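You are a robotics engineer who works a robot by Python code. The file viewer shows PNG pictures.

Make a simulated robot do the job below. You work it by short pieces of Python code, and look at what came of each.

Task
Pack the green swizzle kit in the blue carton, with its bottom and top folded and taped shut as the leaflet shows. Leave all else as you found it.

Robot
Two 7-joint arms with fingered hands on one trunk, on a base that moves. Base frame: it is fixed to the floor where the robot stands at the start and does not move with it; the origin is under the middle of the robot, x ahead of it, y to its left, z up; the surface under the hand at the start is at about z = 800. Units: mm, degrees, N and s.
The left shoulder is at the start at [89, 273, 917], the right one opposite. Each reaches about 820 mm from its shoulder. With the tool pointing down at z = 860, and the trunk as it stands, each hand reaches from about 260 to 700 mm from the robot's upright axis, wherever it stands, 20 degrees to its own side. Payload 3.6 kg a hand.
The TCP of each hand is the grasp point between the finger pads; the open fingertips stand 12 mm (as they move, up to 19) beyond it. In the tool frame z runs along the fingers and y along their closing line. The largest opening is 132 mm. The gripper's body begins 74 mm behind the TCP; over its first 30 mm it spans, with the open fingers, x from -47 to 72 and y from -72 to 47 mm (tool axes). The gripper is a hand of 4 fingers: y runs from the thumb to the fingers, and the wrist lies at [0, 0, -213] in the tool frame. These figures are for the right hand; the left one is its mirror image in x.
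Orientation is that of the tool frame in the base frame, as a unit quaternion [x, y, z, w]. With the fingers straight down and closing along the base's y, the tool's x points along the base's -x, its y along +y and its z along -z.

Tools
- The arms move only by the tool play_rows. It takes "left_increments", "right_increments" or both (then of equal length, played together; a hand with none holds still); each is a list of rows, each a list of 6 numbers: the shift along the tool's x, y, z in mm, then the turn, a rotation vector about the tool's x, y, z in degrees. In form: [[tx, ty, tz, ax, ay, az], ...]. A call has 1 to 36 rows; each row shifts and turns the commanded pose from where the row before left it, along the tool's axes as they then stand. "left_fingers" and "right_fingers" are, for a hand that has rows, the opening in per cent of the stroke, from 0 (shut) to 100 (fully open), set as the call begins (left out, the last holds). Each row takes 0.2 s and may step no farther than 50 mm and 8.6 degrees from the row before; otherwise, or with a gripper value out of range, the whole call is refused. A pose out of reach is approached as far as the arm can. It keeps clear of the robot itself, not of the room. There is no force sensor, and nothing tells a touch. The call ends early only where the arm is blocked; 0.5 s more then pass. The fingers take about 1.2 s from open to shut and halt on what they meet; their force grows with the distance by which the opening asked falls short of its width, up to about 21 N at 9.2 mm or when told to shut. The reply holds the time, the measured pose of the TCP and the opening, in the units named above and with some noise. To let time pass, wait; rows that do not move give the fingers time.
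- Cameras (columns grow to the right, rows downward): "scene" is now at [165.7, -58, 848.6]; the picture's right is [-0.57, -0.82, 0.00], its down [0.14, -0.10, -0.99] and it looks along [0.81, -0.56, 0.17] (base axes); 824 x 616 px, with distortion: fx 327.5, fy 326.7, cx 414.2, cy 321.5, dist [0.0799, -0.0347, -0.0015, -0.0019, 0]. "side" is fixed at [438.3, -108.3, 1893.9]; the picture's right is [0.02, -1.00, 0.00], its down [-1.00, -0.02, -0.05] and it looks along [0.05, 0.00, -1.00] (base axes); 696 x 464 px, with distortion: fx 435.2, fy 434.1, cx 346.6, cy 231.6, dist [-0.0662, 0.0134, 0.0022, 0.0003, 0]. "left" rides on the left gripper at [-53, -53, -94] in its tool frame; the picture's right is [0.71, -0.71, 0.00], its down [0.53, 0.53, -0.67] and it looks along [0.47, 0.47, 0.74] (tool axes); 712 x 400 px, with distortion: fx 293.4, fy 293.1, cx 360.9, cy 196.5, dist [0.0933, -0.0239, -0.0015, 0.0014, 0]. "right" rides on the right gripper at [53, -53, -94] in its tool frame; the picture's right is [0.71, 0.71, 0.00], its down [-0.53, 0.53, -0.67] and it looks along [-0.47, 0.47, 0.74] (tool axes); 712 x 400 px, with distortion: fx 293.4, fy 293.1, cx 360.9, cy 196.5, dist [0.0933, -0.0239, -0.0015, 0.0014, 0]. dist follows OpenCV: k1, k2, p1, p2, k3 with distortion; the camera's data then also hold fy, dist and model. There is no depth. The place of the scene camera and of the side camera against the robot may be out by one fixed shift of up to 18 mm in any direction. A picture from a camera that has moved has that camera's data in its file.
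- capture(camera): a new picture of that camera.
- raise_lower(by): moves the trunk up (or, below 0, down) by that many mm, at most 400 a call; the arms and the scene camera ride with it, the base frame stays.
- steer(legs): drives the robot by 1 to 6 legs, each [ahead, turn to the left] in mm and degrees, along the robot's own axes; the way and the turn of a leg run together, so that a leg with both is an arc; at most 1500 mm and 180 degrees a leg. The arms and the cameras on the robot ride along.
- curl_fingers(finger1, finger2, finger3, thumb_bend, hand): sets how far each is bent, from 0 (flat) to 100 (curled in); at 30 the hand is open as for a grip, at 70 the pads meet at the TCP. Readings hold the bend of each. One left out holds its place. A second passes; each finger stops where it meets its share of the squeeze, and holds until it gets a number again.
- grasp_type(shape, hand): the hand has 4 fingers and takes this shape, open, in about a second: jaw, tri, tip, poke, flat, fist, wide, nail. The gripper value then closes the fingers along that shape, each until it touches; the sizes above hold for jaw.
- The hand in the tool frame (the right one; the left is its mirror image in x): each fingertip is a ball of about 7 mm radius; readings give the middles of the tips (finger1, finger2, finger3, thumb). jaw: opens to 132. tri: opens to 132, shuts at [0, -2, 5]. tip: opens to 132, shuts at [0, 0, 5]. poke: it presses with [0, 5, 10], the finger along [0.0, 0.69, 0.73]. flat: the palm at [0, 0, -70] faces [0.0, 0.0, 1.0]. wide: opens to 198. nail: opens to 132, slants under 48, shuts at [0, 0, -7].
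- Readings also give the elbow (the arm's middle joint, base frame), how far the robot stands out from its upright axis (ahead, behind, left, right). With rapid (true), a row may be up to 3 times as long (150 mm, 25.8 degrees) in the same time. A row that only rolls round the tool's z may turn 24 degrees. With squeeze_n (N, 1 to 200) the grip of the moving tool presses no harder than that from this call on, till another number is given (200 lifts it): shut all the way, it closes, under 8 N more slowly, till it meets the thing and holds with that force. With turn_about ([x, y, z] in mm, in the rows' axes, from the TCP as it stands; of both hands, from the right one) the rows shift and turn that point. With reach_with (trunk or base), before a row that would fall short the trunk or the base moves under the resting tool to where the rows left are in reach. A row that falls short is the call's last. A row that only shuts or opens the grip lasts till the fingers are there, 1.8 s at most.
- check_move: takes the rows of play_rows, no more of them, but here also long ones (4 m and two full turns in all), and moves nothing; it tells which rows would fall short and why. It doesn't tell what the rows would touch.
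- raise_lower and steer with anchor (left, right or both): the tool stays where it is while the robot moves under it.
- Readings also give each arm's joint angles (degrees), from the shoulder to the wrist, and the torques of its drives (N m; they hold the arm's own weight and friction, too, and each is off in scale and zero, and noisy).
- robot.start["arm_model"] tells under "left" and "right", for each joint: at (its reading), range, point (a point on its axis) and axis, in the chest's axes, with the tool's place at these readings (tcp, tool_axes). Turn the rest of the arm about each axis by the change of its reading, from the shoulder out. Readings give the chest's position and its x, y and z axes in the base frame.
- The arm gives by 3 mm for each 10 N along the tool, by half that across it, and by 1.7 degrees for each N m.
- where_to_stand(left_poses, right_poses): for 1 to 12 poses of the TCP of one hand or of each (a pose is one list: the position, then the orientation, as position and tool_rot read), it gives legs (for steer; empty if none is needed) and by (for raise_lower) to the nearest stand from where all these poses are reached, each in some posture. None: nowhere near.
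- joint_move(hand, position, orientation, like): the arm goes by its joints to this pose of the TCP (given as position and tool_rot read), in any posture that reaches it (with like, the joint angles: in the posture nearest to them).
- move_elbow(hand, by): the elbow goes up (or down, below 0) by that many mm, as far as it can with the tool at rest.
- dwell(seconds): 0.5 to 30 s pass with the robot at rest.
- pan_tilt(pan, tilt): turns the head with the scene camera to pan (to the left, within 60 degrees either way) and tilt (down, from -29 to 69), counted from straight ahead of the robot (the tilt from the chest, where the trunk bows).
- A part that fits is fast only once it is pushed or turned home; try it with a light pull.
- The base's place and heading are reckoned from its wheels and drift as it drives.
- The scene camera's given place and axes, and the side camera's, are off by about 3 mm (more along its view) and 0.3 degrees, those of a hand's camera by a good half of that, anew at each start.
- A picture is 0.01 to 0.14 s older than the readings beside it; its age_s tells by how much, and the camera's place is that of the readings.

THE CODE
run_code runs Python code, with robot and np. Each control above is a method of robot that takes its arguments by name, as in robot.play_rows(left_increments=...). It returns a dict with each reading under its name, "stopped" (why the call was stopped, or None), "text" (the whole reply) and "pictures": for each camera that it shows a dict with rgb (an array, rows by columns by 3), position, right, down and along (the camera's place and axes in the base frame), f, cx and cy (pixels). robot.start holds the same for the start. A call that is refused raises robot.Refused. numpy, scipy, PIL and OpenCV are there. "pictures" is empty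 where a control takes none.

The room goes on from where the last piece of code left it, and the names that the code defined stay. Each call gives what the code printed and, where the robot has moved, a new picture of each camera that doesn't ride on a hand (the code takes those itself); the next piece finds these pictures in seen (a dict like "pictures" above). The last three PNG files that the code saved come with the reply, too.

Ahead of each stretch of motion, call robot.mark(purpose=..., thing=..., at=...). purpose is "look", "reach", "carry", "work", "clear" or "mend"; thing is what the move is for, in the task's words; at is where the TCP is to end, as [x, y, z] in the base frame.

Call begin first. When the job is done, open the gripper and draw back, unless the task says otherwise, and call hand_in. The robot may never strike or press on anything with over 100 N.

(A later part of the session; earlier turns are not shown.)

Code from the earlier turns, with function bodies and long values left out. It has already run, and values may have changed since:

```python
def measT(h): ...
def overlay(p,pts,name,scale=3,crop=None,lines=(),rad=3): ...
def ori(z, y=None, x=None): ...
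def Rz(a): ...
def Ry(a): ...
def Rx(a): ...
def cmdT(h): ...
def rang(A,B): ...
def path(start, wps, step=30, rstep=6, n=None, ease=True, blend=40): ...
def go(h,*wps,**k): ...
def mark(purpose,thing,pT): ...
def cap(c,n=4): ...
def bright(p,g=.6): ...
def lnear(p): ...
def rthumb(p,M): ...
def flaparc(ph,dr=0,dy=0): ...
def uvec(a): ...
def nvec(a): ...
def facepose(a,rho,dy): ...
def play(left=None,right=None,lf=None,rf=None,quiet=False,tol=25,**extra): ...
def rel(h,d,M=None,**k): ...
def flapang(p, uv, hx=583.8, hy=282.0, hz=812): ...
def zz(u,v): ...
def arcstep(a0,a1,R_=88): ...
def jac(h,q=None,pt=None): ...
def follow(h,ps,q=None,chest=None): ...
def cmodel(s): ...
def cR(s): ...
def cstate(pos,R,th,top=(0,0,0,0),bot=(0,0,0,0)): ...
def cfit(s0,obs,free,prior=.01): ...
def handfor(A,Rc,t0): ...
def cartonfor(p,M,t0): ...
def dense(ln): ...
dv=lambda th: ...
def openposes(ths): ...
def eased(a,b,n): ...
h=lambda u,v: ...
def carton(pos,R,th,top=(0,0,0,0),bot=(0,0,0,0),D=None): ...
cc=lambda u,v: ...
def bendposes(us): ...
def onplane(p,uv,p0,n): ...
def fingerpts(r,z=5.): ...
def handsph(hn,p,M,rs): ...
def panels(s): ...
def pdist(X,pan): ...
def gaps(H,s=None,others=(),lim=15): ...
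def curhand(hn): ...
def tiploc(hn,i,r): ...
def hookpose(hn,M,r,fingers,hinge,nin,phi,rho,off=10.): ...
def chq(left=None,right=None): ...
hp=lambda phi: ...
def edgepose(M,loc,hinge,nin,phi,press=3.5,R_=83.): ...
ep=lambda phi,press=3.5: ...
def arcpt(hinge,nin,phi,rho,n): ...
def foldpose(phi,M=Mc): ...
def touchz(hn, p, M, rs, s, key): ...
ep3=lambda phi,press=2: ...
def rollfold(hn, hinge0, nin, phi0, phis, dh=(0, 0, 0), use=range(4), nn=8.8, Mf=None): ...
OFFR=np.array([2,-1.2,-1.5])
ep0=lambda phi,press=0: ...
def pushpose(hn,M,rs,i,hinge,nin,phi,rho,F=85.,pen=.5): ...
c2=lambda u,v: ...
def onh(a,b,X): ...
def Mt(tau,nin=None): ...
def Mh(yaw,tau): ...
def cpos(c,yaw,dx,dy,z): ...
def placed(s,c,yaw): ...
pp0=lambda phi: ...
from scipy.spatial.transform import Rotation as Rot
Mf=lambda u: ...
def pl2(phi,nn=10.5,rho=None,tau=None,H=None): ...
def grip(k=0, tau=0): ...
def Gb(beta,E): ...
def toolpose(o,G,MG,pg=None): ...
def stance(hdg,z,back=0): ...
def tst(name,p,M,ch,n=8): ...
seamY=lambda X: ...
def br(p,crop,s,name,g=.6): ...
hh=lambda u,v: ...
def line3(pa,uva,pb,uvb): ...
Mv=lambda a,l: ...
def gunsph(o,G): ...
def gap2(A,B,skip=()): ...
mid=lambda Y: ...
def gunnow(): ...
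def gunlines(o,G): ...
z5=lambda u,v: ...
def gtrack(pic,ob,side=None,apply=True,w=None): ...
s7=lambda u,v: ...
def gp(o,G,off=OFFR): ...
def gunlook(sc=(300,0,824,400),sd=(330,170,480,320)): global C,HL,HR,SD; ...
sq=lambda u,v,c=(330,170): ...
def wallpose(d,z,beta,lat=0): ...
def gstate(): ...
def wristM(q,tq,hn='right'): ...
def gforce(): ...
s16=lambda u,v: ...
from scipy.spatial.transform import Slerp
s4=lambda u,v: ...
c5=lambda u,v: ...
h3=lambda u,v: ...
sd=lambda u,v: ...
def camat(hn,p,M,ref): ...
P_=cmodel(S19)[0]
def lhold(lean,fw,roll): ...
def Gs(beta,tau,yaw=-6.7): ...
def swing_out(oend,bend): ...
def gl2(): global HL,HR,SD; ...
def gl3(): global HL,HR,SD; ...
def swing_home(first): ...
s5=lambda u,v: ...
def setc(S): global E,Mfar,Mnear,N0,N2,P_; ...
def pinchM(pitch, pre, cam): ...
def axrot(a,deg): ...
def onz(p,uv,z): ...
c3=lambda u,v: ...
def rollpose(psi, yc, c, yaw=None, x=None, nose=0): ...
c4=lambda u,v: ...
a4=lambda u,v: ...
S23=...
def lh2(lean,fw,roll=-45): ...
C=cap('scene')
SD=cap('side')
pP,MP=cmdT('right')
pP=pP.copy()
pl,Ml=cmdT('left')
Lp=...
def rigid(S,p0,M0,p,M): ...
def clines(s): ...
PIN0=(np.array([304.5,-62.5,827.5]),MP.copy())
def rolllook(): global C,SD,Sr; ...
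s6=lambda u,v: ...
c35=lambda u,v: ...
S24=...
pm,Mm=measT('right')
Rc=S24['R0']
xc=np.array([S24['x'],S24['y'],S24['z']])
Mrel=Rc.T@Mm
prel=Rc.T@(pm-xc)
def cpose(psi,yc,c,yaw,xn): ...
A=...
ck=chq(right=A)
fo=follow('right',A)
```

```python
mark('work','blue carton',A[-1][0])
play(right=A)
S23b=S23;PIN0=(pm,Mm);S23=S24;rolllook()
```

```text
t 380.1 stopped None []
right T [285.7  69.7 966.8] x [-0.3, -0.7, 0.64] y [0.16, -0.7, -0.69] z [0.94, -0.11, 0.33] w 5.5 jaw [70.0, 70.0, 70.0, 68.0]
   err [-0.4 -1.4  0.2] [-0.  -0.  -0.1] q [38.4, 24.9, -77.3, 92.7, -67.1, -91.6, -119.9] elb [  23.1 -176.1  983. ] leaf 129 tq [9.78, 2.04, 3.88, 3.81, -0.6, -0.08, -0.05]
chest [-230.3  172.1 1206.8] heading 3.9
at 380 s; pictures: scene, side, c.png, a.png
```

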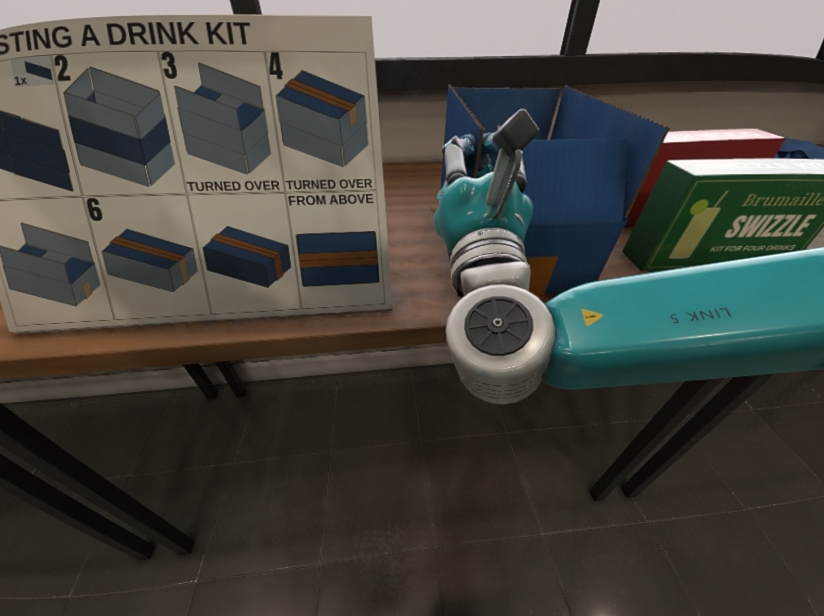

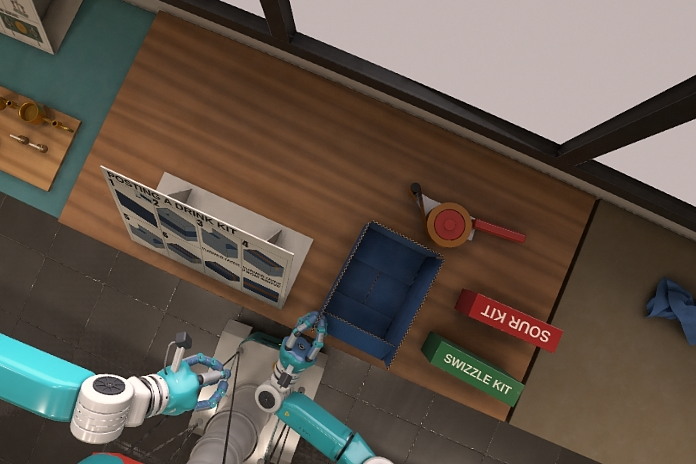

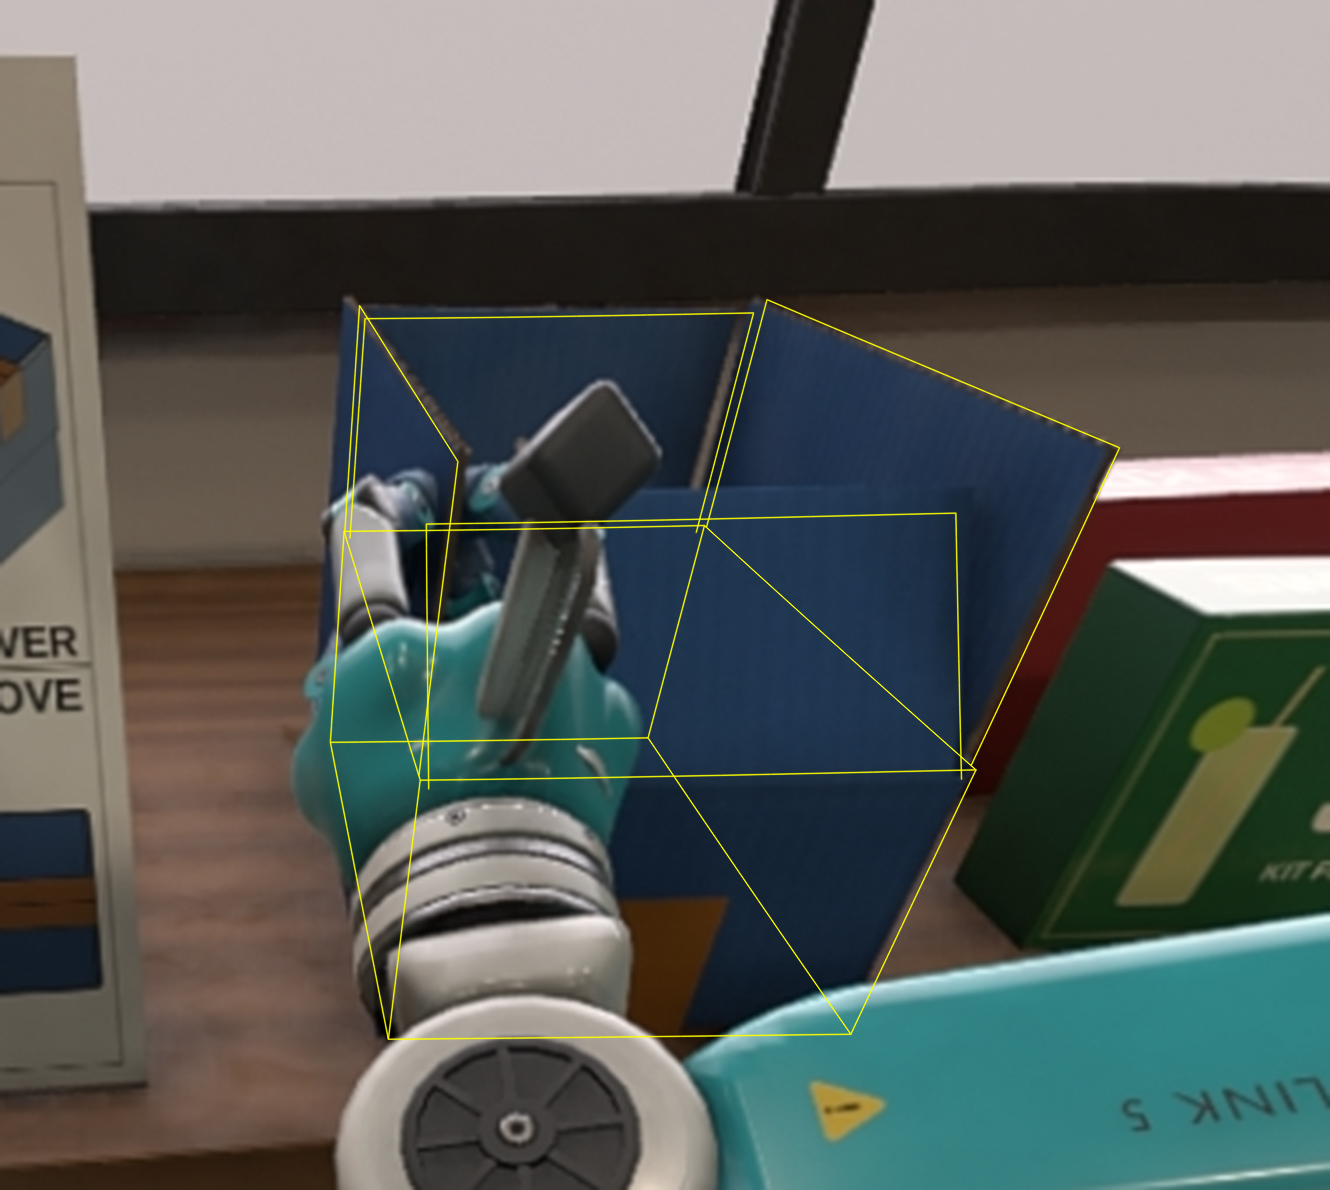

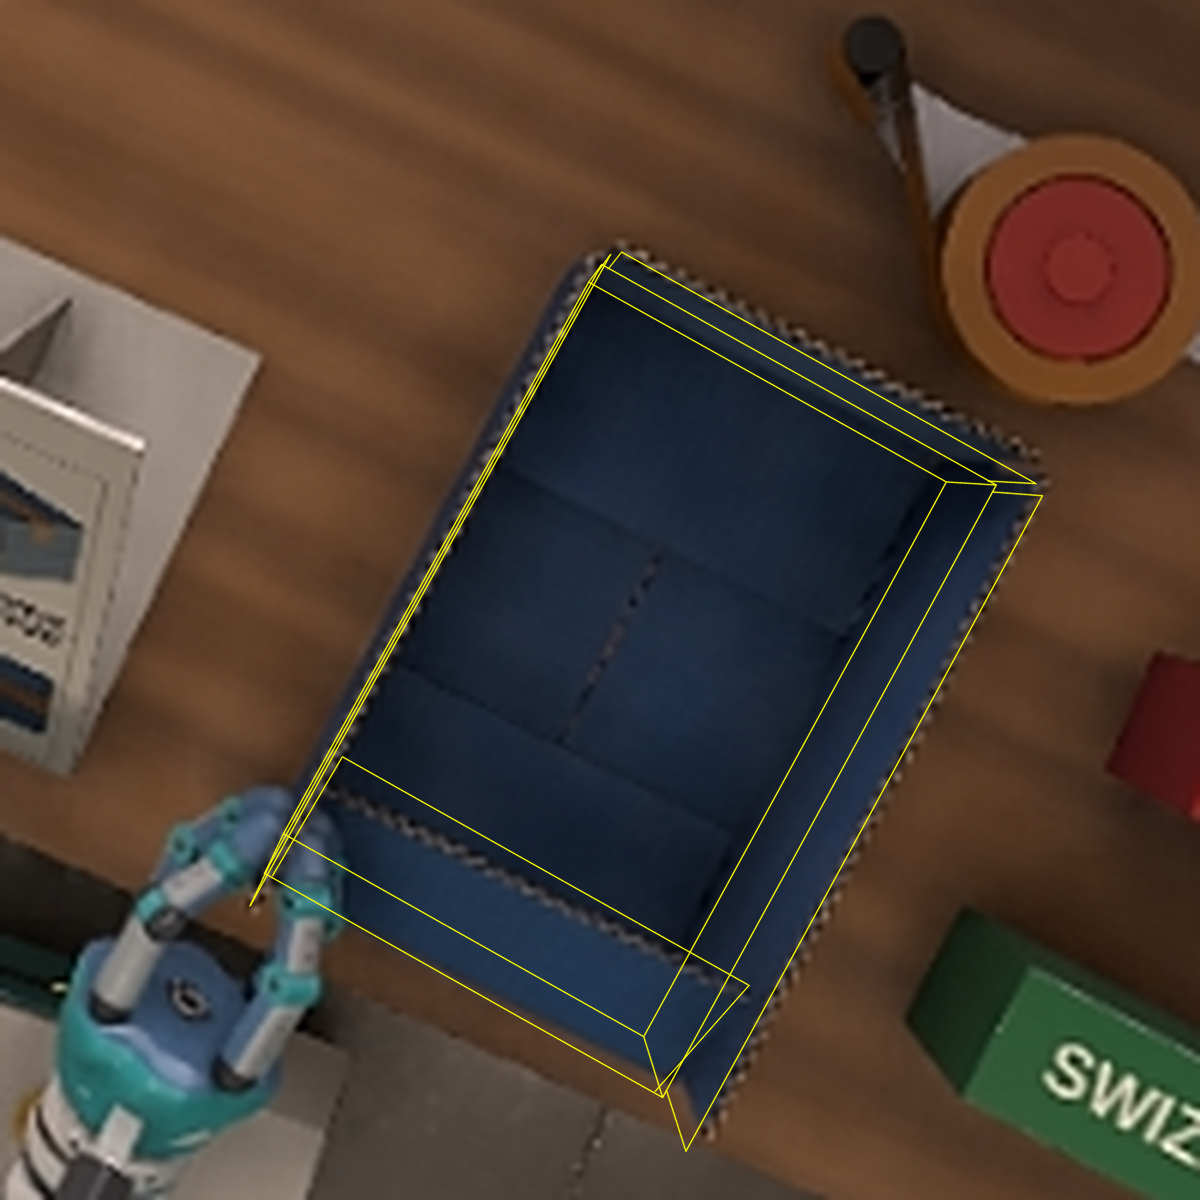

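```python
A=go('right',cpose(180,-20,2,-1.5,246),cpose(180,-20,-1.5,-1.5,246),n=5,ease=False,blend=3)
mark('carry','blue carton',A[-1][0]);print(chq(right=A))
play(right=A)
p,M=cmdT('right')
B=path((p,M),[(p+[-50,1,4],M)],n=3,ease=False)
mark('clear','blue carton',B[-1][0])
play(right=B,rf=20)
C=cap('scene');SD=cap('side');HR=cap('right')
Sr=rigid(S24,*PIN0,p,M);Sr['b3']=10
overlay(C,[],'c.png',3.5,(350,0,730,340),lines=clines(Sr));overlay(SD,[],'a.png',6,(270,180,470,380),lines=clines(Sr))
```

```text
every row is in reach
t 381.6 stopped None []
right T [271.6  60.8 962.5] x [-0.27, -0.72, 0.64] y [0.21, -0.7, -0.69] z [0.94, -0.05, 0.33] w 5.2 jaw [70.0, 70.0, 70.0, 68.0]
   err [-0.6 -2.   1.4] [-0.1 -0.4 -0.2] q [37.0, 28.3, -79.0, 96.4, -68.9, -90.4, -118.1] elb [  15.5 -197.1  983.7] leaf 146 tq [7.71, 2.77, 3.39, 3.2, -0.14, -0.22, 0.06]
chest [-230.5  172.2 1206.9] heading 3.9
t 382.7 stopped None []
right T [221.9  62.5 964.9] x [-0.26, -0.72, 0.64] y [0.2, -0.69, -0.69] z [0.94, -0.05, 0.33] w 29.7 jaw [62.0, 62.0, 62.0, 61.0]
   err [-0.3 -1.3 -0.2] [-0.1 -0.  -0.2] q [34.0, 29.1, -82.5, 104.3, -72.5, -95.9, -123.4] elb [   3.2 -205.5  974.3] leaf 181 tq [8.77, 1.3, 3.89, 3.42, -0.56, -0.02, 0.04]
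chest [-230.3  172.3 1206.9] heading 3.9
at 383 s; pictures: scene, side, c.png, a.png
```

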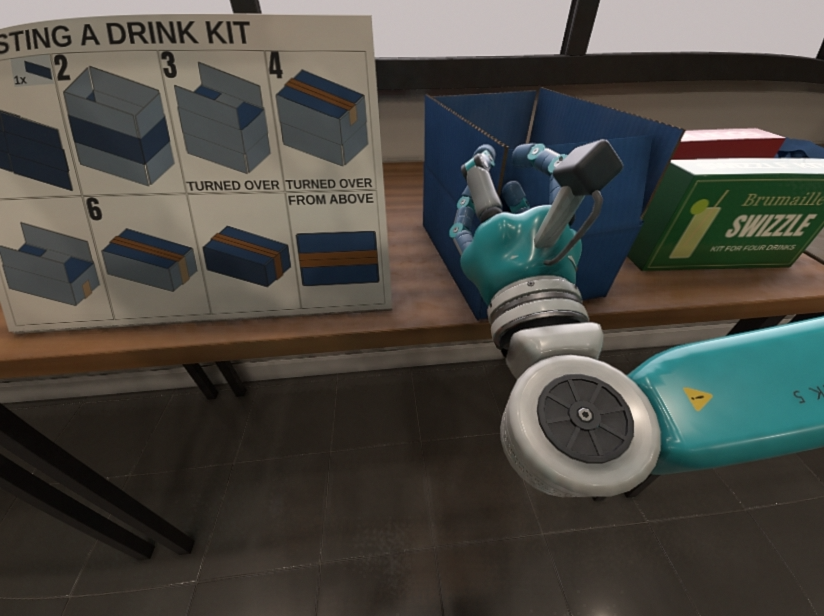

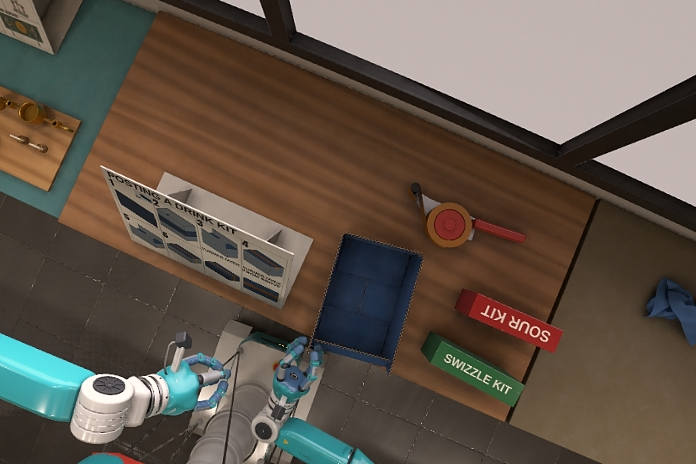

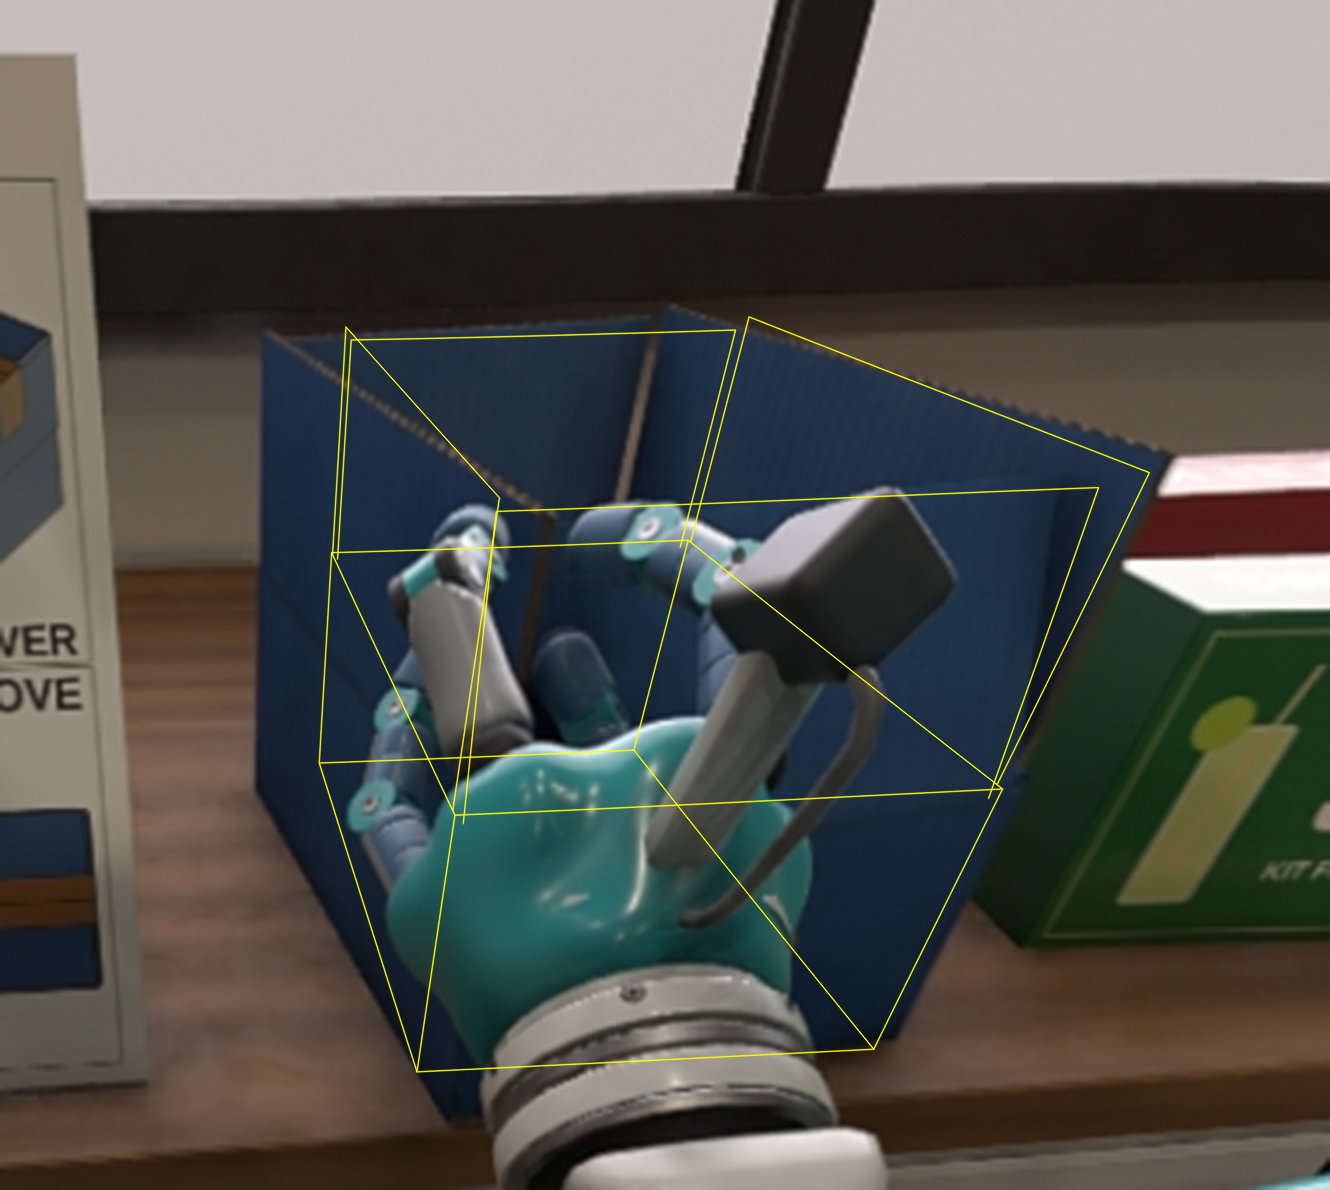

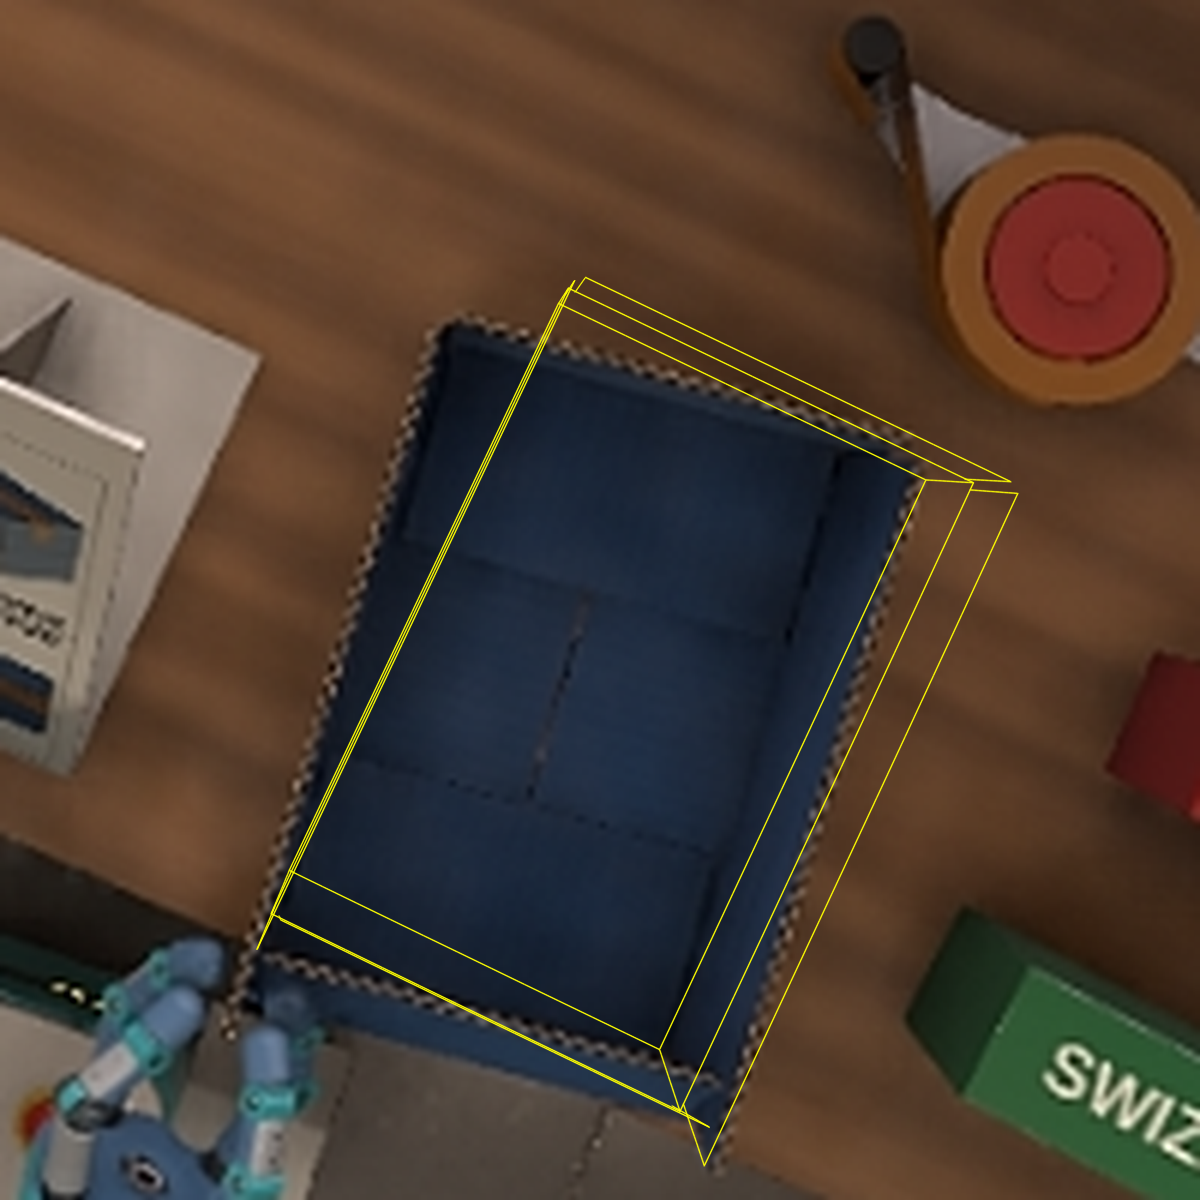

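```python
U0=cstate([245,-110,904],Rz(9),90,top=(0,0,0,15),bot=(90,90,90,90))
obs=[(SD,k,s6(*uv)) for k,uv in dict(t2a=(437,330),t2b=(226,1040),t0b=(927,458),t0a=(715,1172),t3a=(256,955),t3b=(718,1085),t1a=(915,442),t1b=(452,318)).items()]
obs+=[(C,k,c35(*uv)) for k,uv in dict(t2a=(266,332),t2b=(548,515),t0b=(668,306),t0a=(1170,455),At=(1026,778),Ab=(891,1040),Cb=(257,792),Db=(450,1122)).items()]
U1=cfit(U0,obs,['x','y','z','rz','t0','t1','t2','t3'])
setc(U1);print({k:P_[k].round(0).tolist() for k in('At','Bt','Ct','Dt','Ab','t0a','t2b','t3a')});print(gaps(curhand('right'),U1))
def kitpts(c,yaw,flat=False,L=210,W=53,H=130):
    R=Rz(yaw);w,h_=(H,W) if flat else (W,H)
    return {a+b+z:np.array([c[0],c[1],800.])+R@np.array([sx*w/2,sy*L/2,zz*h_]) for a,sx in(('N',-1),('F',1)) for b,sy in(('L',1),('R',-1)) for z,zz in(('b',0),('t',1))}
def klines(K): return [[K[k+z] for k in('NL','FL','FR','NR','NL')] for z in 'bt']+[[K[k+'b'],K[k+'t']] for k in('NL','FL','FR','NR')]
KG=kitpts((314,-299.5),-4)
overlay(SD,[],'a.png',9,(410,280,570,420),lines=klines(KG)+klines(kitpts((449.5,-332),0)))
overlay(C,[],'c.png',6,(600,110,824,290),lines=klines(KG))
```

```text
{'x': 241.9, 'y': -109.9, 'z': 904.7, 'rz': -1.3, 't0': 0.4, 't1': -0.8, 't2': -1.0, 't3': 21.1}
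res [('t2a', [-0.4, -1.8]), ('t2b', [0.1, -1.2]), ('t0b', [-2.1, 0.1]), ('t0a', [-0.6, 0.4]), ('t3a', [1.3, -0.1]), ('t3b', [0.8, 0.5]), ('t1a', [-1.1, 0.5]), ('t1b', [-0.2, -1.0]), ('t2a', [-0.2, -0.4]), ('t2b', [0.4, -0.3]), ('t0b', [-0.0, 1.0]), ('t0a', [1.0, 0.5]), ('At', [-0.5, 0.3]), ('Ab', [-0.2, 0.9]), ('Cb', [0.2, -1.3]), ('Db', [0.2, -1.4])]
axes [[0.991, 0.134, 0.0], [-0.134, 0.991, 0.0], [0.0, 0.0, 1.0]]
yaw 7.7 far [488.1   9.7 904.7] near [230.4 -25.1 904.7]
{'At': [242.0, -110.0, 905.0], 'Bt': [500.0, -75.0, 905.0], 'Ct': [477.0, 94.0, 905.0], 'Dt': [219.0, 60.0, 905.0], 'Ab': [242.0, -110.0, 803.0], 't0a': [245.0, -109.0, 990.0], 't2b': [222.0, 61.0, 990.0], 't3a': [249.0, 61.0, 979.0]}
{'t2': (2.8, 'f1.0'), 't3': (-1.4, 'f2.0')}
at 383 s; pictures: a.png, c.png
```

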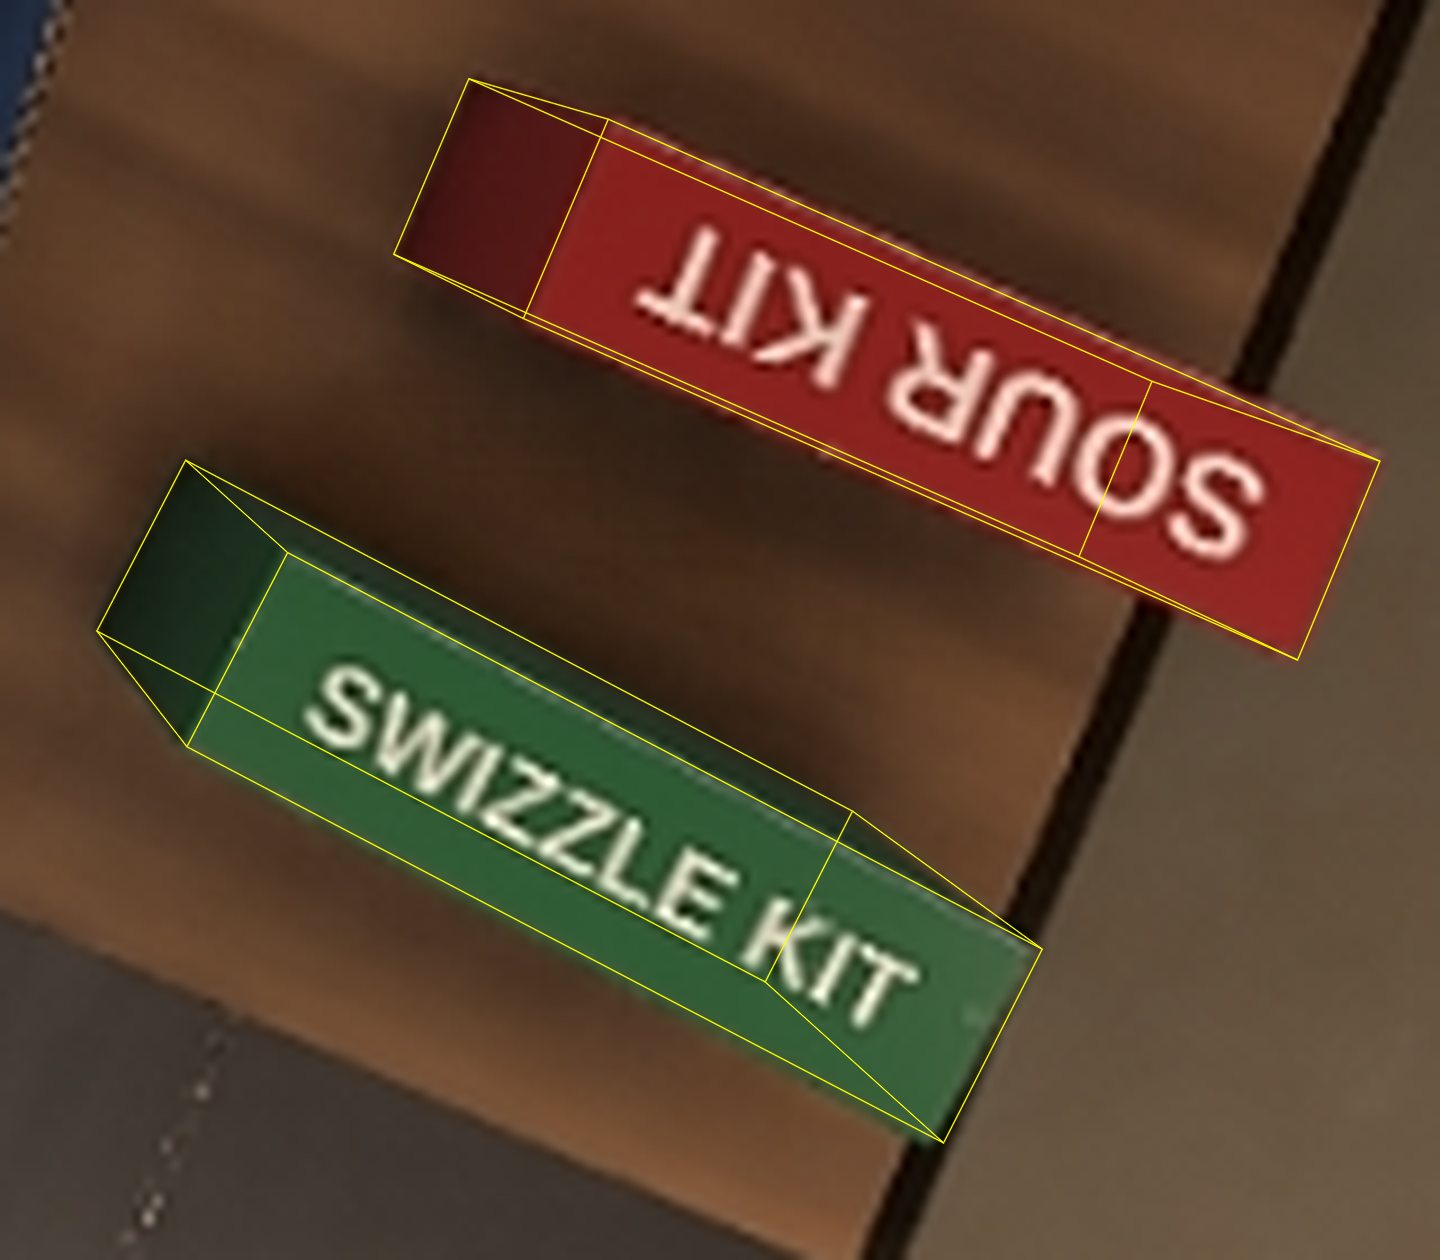

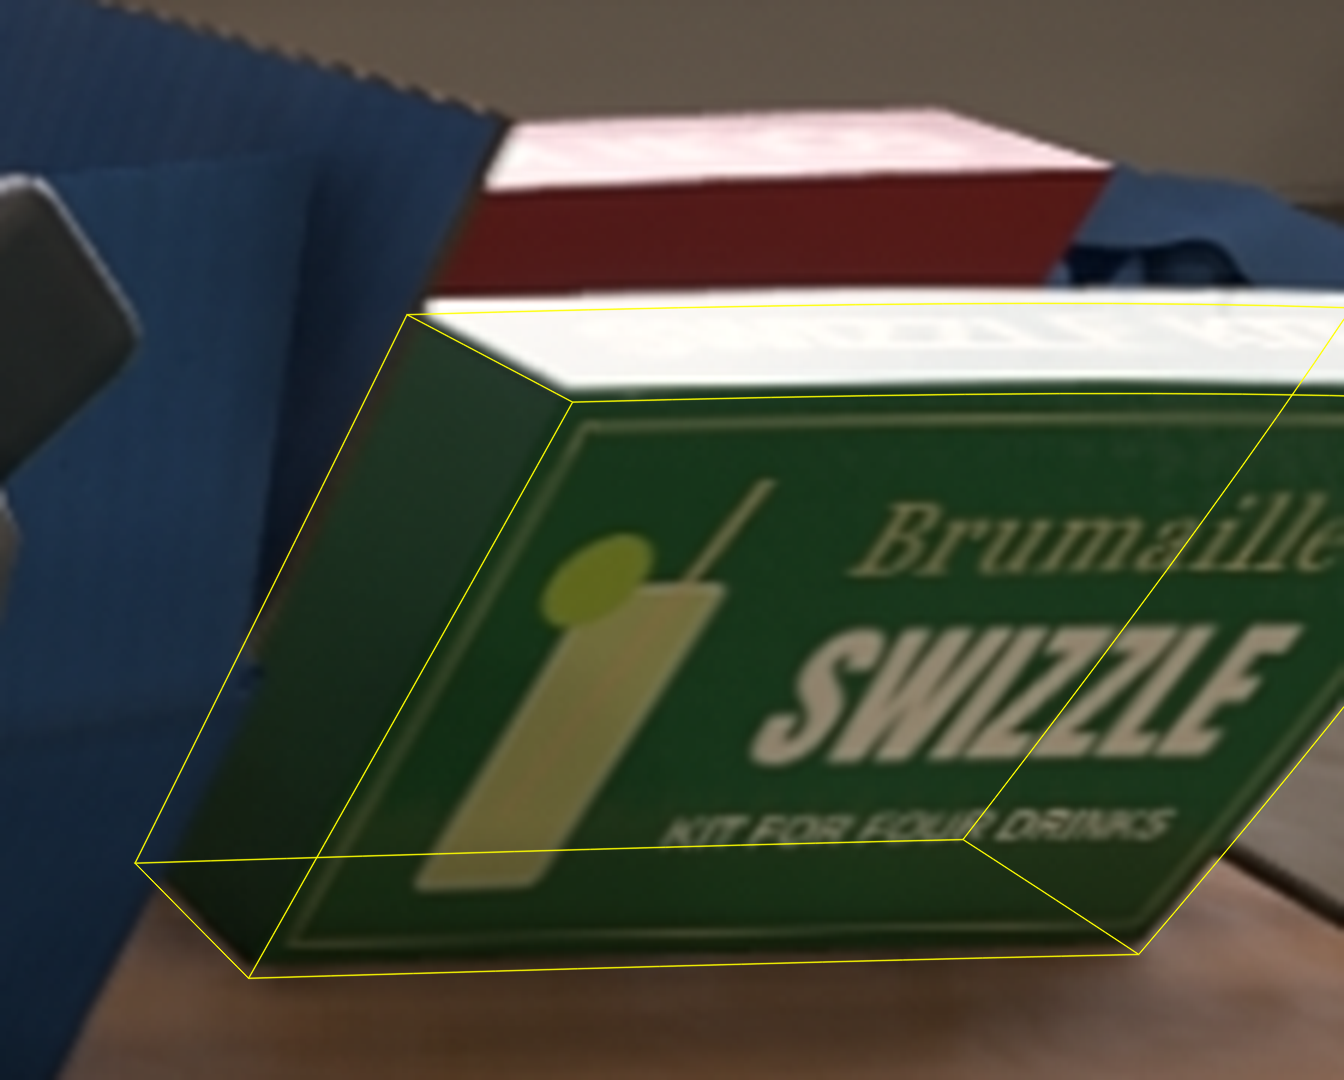

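```python
def kitgrip(yaw):  # vertical, finger pairs on the two big faces, camera to -Y
    return Rz(yaw)@ori([0,0,-1],x=[-1,-1,0])
MKg=kitgrip(-4);print((MKg@[53,-53,0]).round(0))
pK=np.array([314,-299.5,916.])-OFFR*[1,1,0]*0
pc,Mc=cmdT('right');print(rang(Mc,MKg))
sl=Slerp([0,1],Rot.from_matrix([Mc,MKg]))
Rp=path((pc,Mc),[(pc+[-50,-10,5],sl(.05).as_matrix()),(np.array([150,-120,985.]),sl(.5).as_matrix()),(np.array([230,-275,990.]),sl(.88).as_matrix()),(pK+[-4,0,62],MKg),(pK+[0,0,25],MKg)],step=40,rstep=7.5,blend=30)
def boxd(X,K):
    o=K['NLb'];A=np.array([K['FLb']-o,K['NRb']-o,K['NLt']-o]);Ln=np.linalg.norm(A,axis=1);u=(X-o)@(A/Ln[:,None]).T
    d=np.maximum(-u,u-Ln);return np.where(d.max(1)>0,np.linalg.norm(np.maximum(d,0),axis=1),d.max(1))
KR=kitpts((449.5,-332),0)
def hb(H,K): d=boxd(H[0],K)-H[1];return round(float(d.min()),1),H[2][d.argmin()]
def layp(a,c=4):
    # kit tipped toward the robot by a; its near bottom edge runs from where it stands to X=311
    f=min(1,a/45);yaw=-4*(1-f);R=Rz(yaw)@Ry(-a);e=np.array([287.6+(311-287.6)*f,-297.6,800+c])
    return e+R@np.array([26.5,0,116.]),R@kitgrip(0)
Lay=path((pK,MKg),[(pK+[1,0,6],MKg)]+[layp(a,6) for a in(10,25,45,65,80)]+[layp(88,4),layp(90,0)],step=22,rstep=6.5,blend=10)
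al=Rp+[(pK,MKg)]+Lay;fo=follow('right',al)
for i,(p,M) in enumerate(al):
    H=handsph('right',p,M,min(65,22+12*i) if i<=len(Rp) else 48)
    print(i,p.round(0),fo[i][0].round(0),round(fo[i][1],1),gaps(H,U1,[curhand('left')],25),hb(H,KG) if i<=len(Rp) else '',hb(H,KR)[0])
print(chq(right=al))
```

```text
[ -5. -75.   0.]
131.19578133431477
0 [207.  61. 967.] [  33.   29.  -83.  107.  -73.  -98. -125.] 0.0 {'t2': (6.3, 'f3.0'), 't3': (13.0, 'f2.0')} (240.1, 'f2.2') 334.6
1 [181.  52. 969.] [  30.   29.  -83.  112.  -73. -101. -127.] 0.0 {'t2': (21.5, 'f3.0')} (237.6, 'f2.0') 338.1
2 [170.  34. 972.] [  27.   30.  -81.  118.  -71. -104. -128.] 0.0 {} (223.3, 'f2.0') 331.1
3 [167.  13. 974.] [  25.   31.  -77.  123.  -67. -106. -128.] 0.0 {} (207.0, 'f2.0') 320.7
4 [164.  -9. 975.] [  23.   32.  -74.  127.  -62. -109. -128.] 0.0 {} (197.0, 'f2.0') 315.8
5 [161. -30. 977.] [  21.   33.  -69.  132.  -57. -111. -127.] 0.0 {} (186.7, 'f1.0') 308.5
6 [159. -51. 979.] [  20.   34.  -64.  136.  -51. -113. -127.] 0.0 {} (178.0, 'f1.0') 302.5
7 [156. -73. 981.] [  18.   35.  -57.  140.  -44. -115. -127.] 0.0 {} (172.4, 'f1.0') 297.8
8 [153. -94. 983.] [  13.   33.  -47.  144.  -38. -115. -130.] 0.1 {} (170.0, 'f1.0') 282.3
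9 [ 152. -115.  984.] [ -10.  -11.  -18.  144.  -49.  -82. -172.] 2.0 {} (156.3, 'f4.0') 267.3
10 [ 159. -138.  986.] [  -1.   -8.  -10.  144.  -42.  -95. -172.] 3.2 {} (137.2, 'f4.0') 247.6
11 [ 171. -160.  986.] [   7.   -4.   -2.  143.  -34. -106. -172.] 0.1 {} (119.1, 'f4.0') 226.0
12 [ 182. -183.  987.] [  14.   -1.    7.  139.  -28. -114. -172.] 0.0 {'t0': (23.1, 'f3.1')} (102.7, 'f3.0') 207.5
13 [ 194. -205.  988.] [  18.   -1.   15.  134.  -25. -115. -172.] 11.7 {} (81.6, 'f3.0') 192.7
14 [ 206. -228.  988.] [  23.   -1.   22.  128.  -24. -115. -172.] 24.6 {} (64.8, 'f3.0') 179.3
15 [ 217. -250.  989.] [  28.   -0.   29.  121.  -25. -115. -172.] 36.6 {} (55.1, 'f3.0') 165.8
16 [ 233. -271.  989.] [  35.    1.   36.  112.  -28. -115. -172.] 44.6 {} (47.1, 'f3.0') 146.8
17 [ 263. -285.  985.] [  47.    4.   45.   95.  -34. -115. -172.] 40.1 {} (41.5, 'f3.0') 115.8
18 [ 296. -295.  976.] [  57.   10.   54.   75.  -38. -115. -172.] 20.8 {} (32.9, 'f3.0') 80.2
19 [ 312. -300.  956.] [  58.   13.   56.   69.  -35. -115. -172.] 1.9 {} (19.3, 'f4.0') 56.7
20 [ 314. -300.  941.] [  57.   13.   56.   68.  -34. -113. -172.] 0.0 {} (11.9, 'f2.0') 50.7
21 [ 314. -300.  916.] [  55.   12.   57.   66.  -33. -110. -171.] 0.0 {} (11.0, 'f2.0') 46.6
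22 [ 313. -299.  921.] [  55.   11.   57.   69.  -33. -111. -172.] 0.1 {}  59.1
23 [ 305. -299.  924.] [  50.   10.   53.   78.  -26. -112. -172.] 0.0 {}  69.0
24 [ 295. -298.  924.] [  45.    8.   51.   87.  -19. -112. -172.] 0.0 {}  82.0
25 [ 285. -297.  923.] [  40.    6.   50.   95.  -12. -110. -172.] 0.0 {}  94.0
26 [ 275. -297.  922.] [  35.    4.   50.  102.   -6. -108. -172.] 0.0 {}  105.2
27 [ 267. -297.  917.] [  30.    3.   50.  108.    1. -104. -172.] 0.0 {}  115.7
28 [ 258. -297.  912.] [  24.    1.   50.  112.    8.  -98. -172.] 0.0 {}  126.6
29 [ 249. -298.  907.] [  18.    0.   50.  114.   16.  -92. -172.] 0.0 {}  137.9
30 [ 239. -298.  899.] [  11.   -1.   48.  116.   24.  -83. -172.] 0.1 {}  149.9
31 [ 229. -298.  890.] [   4.   -0.   44.  116.   33.  -72. -172.] 0.1 {}  162.4
32 [ 220. -298.  881.] [  -5.    3.   38.  115.   41.  -58. -172.] 0.0 {}  175.1
33 [ 212. -298.  871.] [ -14.    9.   29.  111.   51.  -41. -172.] 0.0 {}  185.9
34 [ 205. -298.  859.] [ -21.   21.   16.  107.   62.  -18. -172.] 0.1 {}  196.0
35 [ 200. -298.  847.] [ -24.   40.   -4.  101.   72.   12. -168.] 0.0 {}  205.3
36 [ 196. -298.  834.] [ -21.   45.  -14.   94.   66.   27. -158.] 0.0 {}  211.9
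37 [ 195. -298.  826.] [ -20.   45.  -17.   91.   63.   32. -154.] 0.0 {}  214.5
right hand would fall short: row 10, 11, 12, 13, 14, 15, 16, 17, 18, 19, 20, 21, 22, 23 (row 10: the arm would meet the robot's body; short by 29.0 mm and 9.0 degrees; an
at 383 s; pictures: scene, side
```

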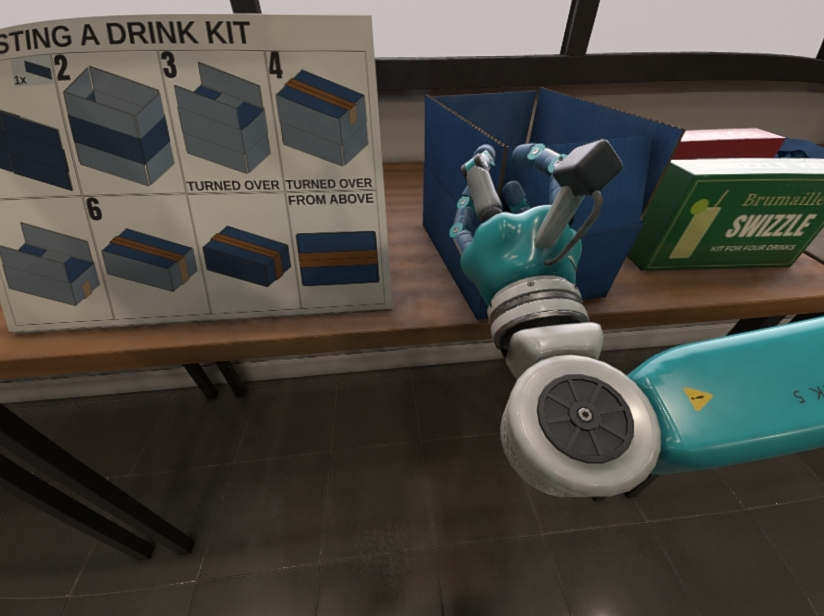

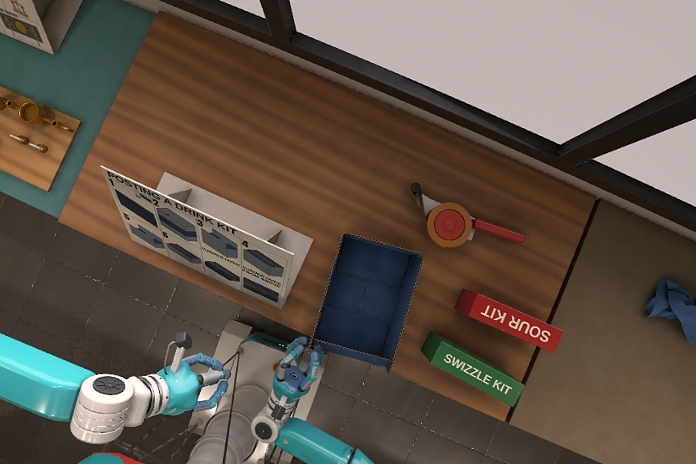

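```python
def fwdM(pitch,cam,yaw=0):
    a=np.radians(pitch);z=np.array([np.cos(a),0,-np.sin(a)]);up=np.array([np.sin(a),0,np.cos(a)]);rt=np.cross(z,up);cd=np.cos(np.radians(cam))*up+np.sin(np.radians(cam))*rt
    return Rz(yaw)@ori(z,x=cd+np.cross(z,cd))
print(rang(fwdM(90,90,-4),MKg),rang(fwdM(-19.5,0,-3),Mc))
Rp=path((pc,Mc),[(pc+[-48,-12,3],fwdM(-15,8,-2)),(np.array([180,-140,975.]),fwdM(5,45,3)),(np.array([225,-300,995.]),fwdM(42,80,3)),(pK+[-10,-3,66],fwdM(84,90,-4)),(pK+[0,0,25],MKg)],step=40,rstep=7.5,blend=30)
al=Rp+[(pK,MKg)]+Lay;fo=follow('right',al)
for i,(p,M) in enumerate(al):
    H=handsph('right',p,M,min(65,22+12*i) if i<=len(Rp) else 48)
    print(i,p.round(0),fo[i][0].round(0),round(fo[i][1],1),gaps(H,U1,[curhand('left')],25),hb(H,KG) if i<=len(Rp) else '',hb(H,KR)[0])
print(chq(right=al))
```

```text
6.59208257534354e-15 2.1265701413703404
0 [207.  60. 966.] [  33.   30.  -83.  107.  -73.  -96. -123.] 0.0 {'t2': (6.1, 'f3.0'), 't3': (12.3, 'f2.0')} (239.3, 'f2.2') 333.9
1 [183.  48. 968.] [  30.   33.  -84.  114.  -73.  -97. -122.] 0.0 {'t2': (20.7, 'f3.0')} (233.1, 'f2.1') 333.4
2 [175.  20. 969.] [  28.   38.  -83.  121.  -71.  -97. -116.] 0.0 {} (209.3, 'f2.0') 316.4
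3 [176. -12. 970.] [  26.   45.  -82.  126.  -67.  -94. -109.] 0.0 {} (177.9, 'f1.0') 294.0
4 [177. -45. 972.] [  25.   53.  -80.  131.  -63.  -91. -100.] 0.0 {} (148.8, 'f1.0') 270.5
5 [178. -77. 973.] [ 23.  61. -78. 135. -59. -87. -90.] 0.0 {} (127.5, 'f1.0') 252.9
6 [ 179. -110.  974.] [ 22.  70. -76. 137. -55. -82. -78.] 0.0 {} (113.0, 'f1.0') 239.6
7 [ 181. -140.  976.] [ 21.  78. -74. 139. -51. -76. -68.] 0.0 {} (105.6, 'f1.0') 230.8
8 [ 187. -165.  978.] [ 22.  85. -72. 140. -44. -72. -60.] 0.0 {} (99.5, 'f1.0') 225.7
9 [ 193. -188.  981.] [ 24.  91. -70. 141. -35. -66. -54.] 0.0 {} (94.0, 'f1.0') 222.1
10 [ 200. -210.  984.] [ 26.  97. -69. 140. -26. -59. -49.] 0.0 {} (89.2, 'f1.0') 216.4
11 [ 206. -233.  987.] [ 28. 102. -67. 139. -18. -50. -45.] 0.0 {} (85.0, 'f1.0') 206.3
12 [ 213. -256.  990.] [ 30. 107. -66. 135.  -8. -40. -44.] 0.1 {} (81.2, 'f1.0') 196.3
13 [ 219. -279.  992.] [ 33. 110. -66. 131.   5. -30. -48.] 0.0 {} (78.0, 'f1.0') 186.7
14 [ 227. -296.  994.] [ 35. 110. -65. 126.  28. -25. -64.] 0.1 {} (74.3, 'f1.0') 175.3
15 [ 239. -300.  993.] [ 40. 108. -63. 121.  54. -29. -85.] 0.0 {} (68.8, 'f1.0') 160.0
16 [ 251. -301.  991.] [ 44. 103. -62. 116.  69. -39. -96.] 0.0 {} (62.8, 'f1.0') 143.8
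17 [ 264. -301.  989.] [  48.   98.  -61.  109.   78.  -49. -103.] 0.1 {} (56.9, 'f1.0') 128.3
18 [ 277. -302.  986.] [  52.   92.  -61.  101.   84.  -59. -106.] 0.1 {} (51.5, 'f1.0') 113.4
19 [ 289. -302.  984.] [  56.   86.  -62.   92.   88.  -68. -109.] 0.1 {} (46.6, 'f1.0') 97.1
20 [ 302. -302.  977.] [  60.   79.  -63.   82.   90.  -76. -112.] 0.1 {} (38.8, 'f1.0') 78.5
21 [ 310. -301.  956.] [  61.   73.  -64.   73.   91.  -80. -115.] 0.0 {} (19.3, 'f3.0') 58.9
22 [ 314. -300.  941.] [  61.   70.  -65.   68.   91.  -81. -117.] 0.0 {} (11.9, 'f2.0') 50.7
23 [ 314. -300.  916.] [  59.   69.  -66.   67.   90.  -78. -118.] 0.0 {} (11.0, 'f2.0') 46.6
24 [ 313. -299.  921.] [  59.   70.  -65.   69.   90.  -78. -117.] 0.1 {}  59.1
25 [ 305. -299.  924.] [  56.   75.  -65.   78.   88.  -72. -112.] 0.0 {}  69.0
26 [ 295. -298.  924.] [  53.   80.  -64.   88.   84.  -64. -107.] 0.0 {}  82.0
27 [ 285. -297.  923.] [  49.   85.  -63.   96.   79.  -55. -102.] 0.0 {}  94.0
28 [ 275. -297.  922.] [ 45.  89. -63. 103.  72. -47. -95.] 0.1 {}  105.2
29 [ 267. -297.  917.] [ 40.  92. -63. 108.  61. -39. -86.] 0.1 {}  115.7
30 [ 258. -297.  912.] [ 34.  94. -62. 112.  45. -33. -73.] 0.0 {}  126.6
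31 [ 249. -298.  907.] [ 24.  94. -57. 115.  25. -30. -57.] 0.0 {}  137.9
32 [ 239. -298.  899.] [ 13.  93. -50. 116.   3. -30. -41.] 0.0 {}  149.9
33 [ 229. -298.  890.] [  2.  89. -42. 116. -15. -31. -30.] 0.0 {}  162.4
34 [ 220. -298.  881.] [ -7.  83. -36. 115. -32. -33. -21.] 0.0 {}  175.1
35 [ 212. -298.  871.] [-13.  76. -31. 112. -48. -33. -15.] 0.0 {}  185.9
36 [ 205. -298.  859.] [-17.  67. -27. 107. -66. -32.  -6.] 0.0 {}  196.0
37 [ 200. -298.  847.] [-18.  61. -27. 101. -85. -35.   6.] 0.0 {}  205.3
38 [ 196. -298.  834.] [-16.  57. -29.  95. -97. -40.  16.] 0.1 {}  211.9
39 [ 195. -298.  826.] [ -15.   56.  -31.   91. -101.  -44.   20.] 0.0 {}  214.5
every row is in reach
at 383 s; pictures: scene, side
```

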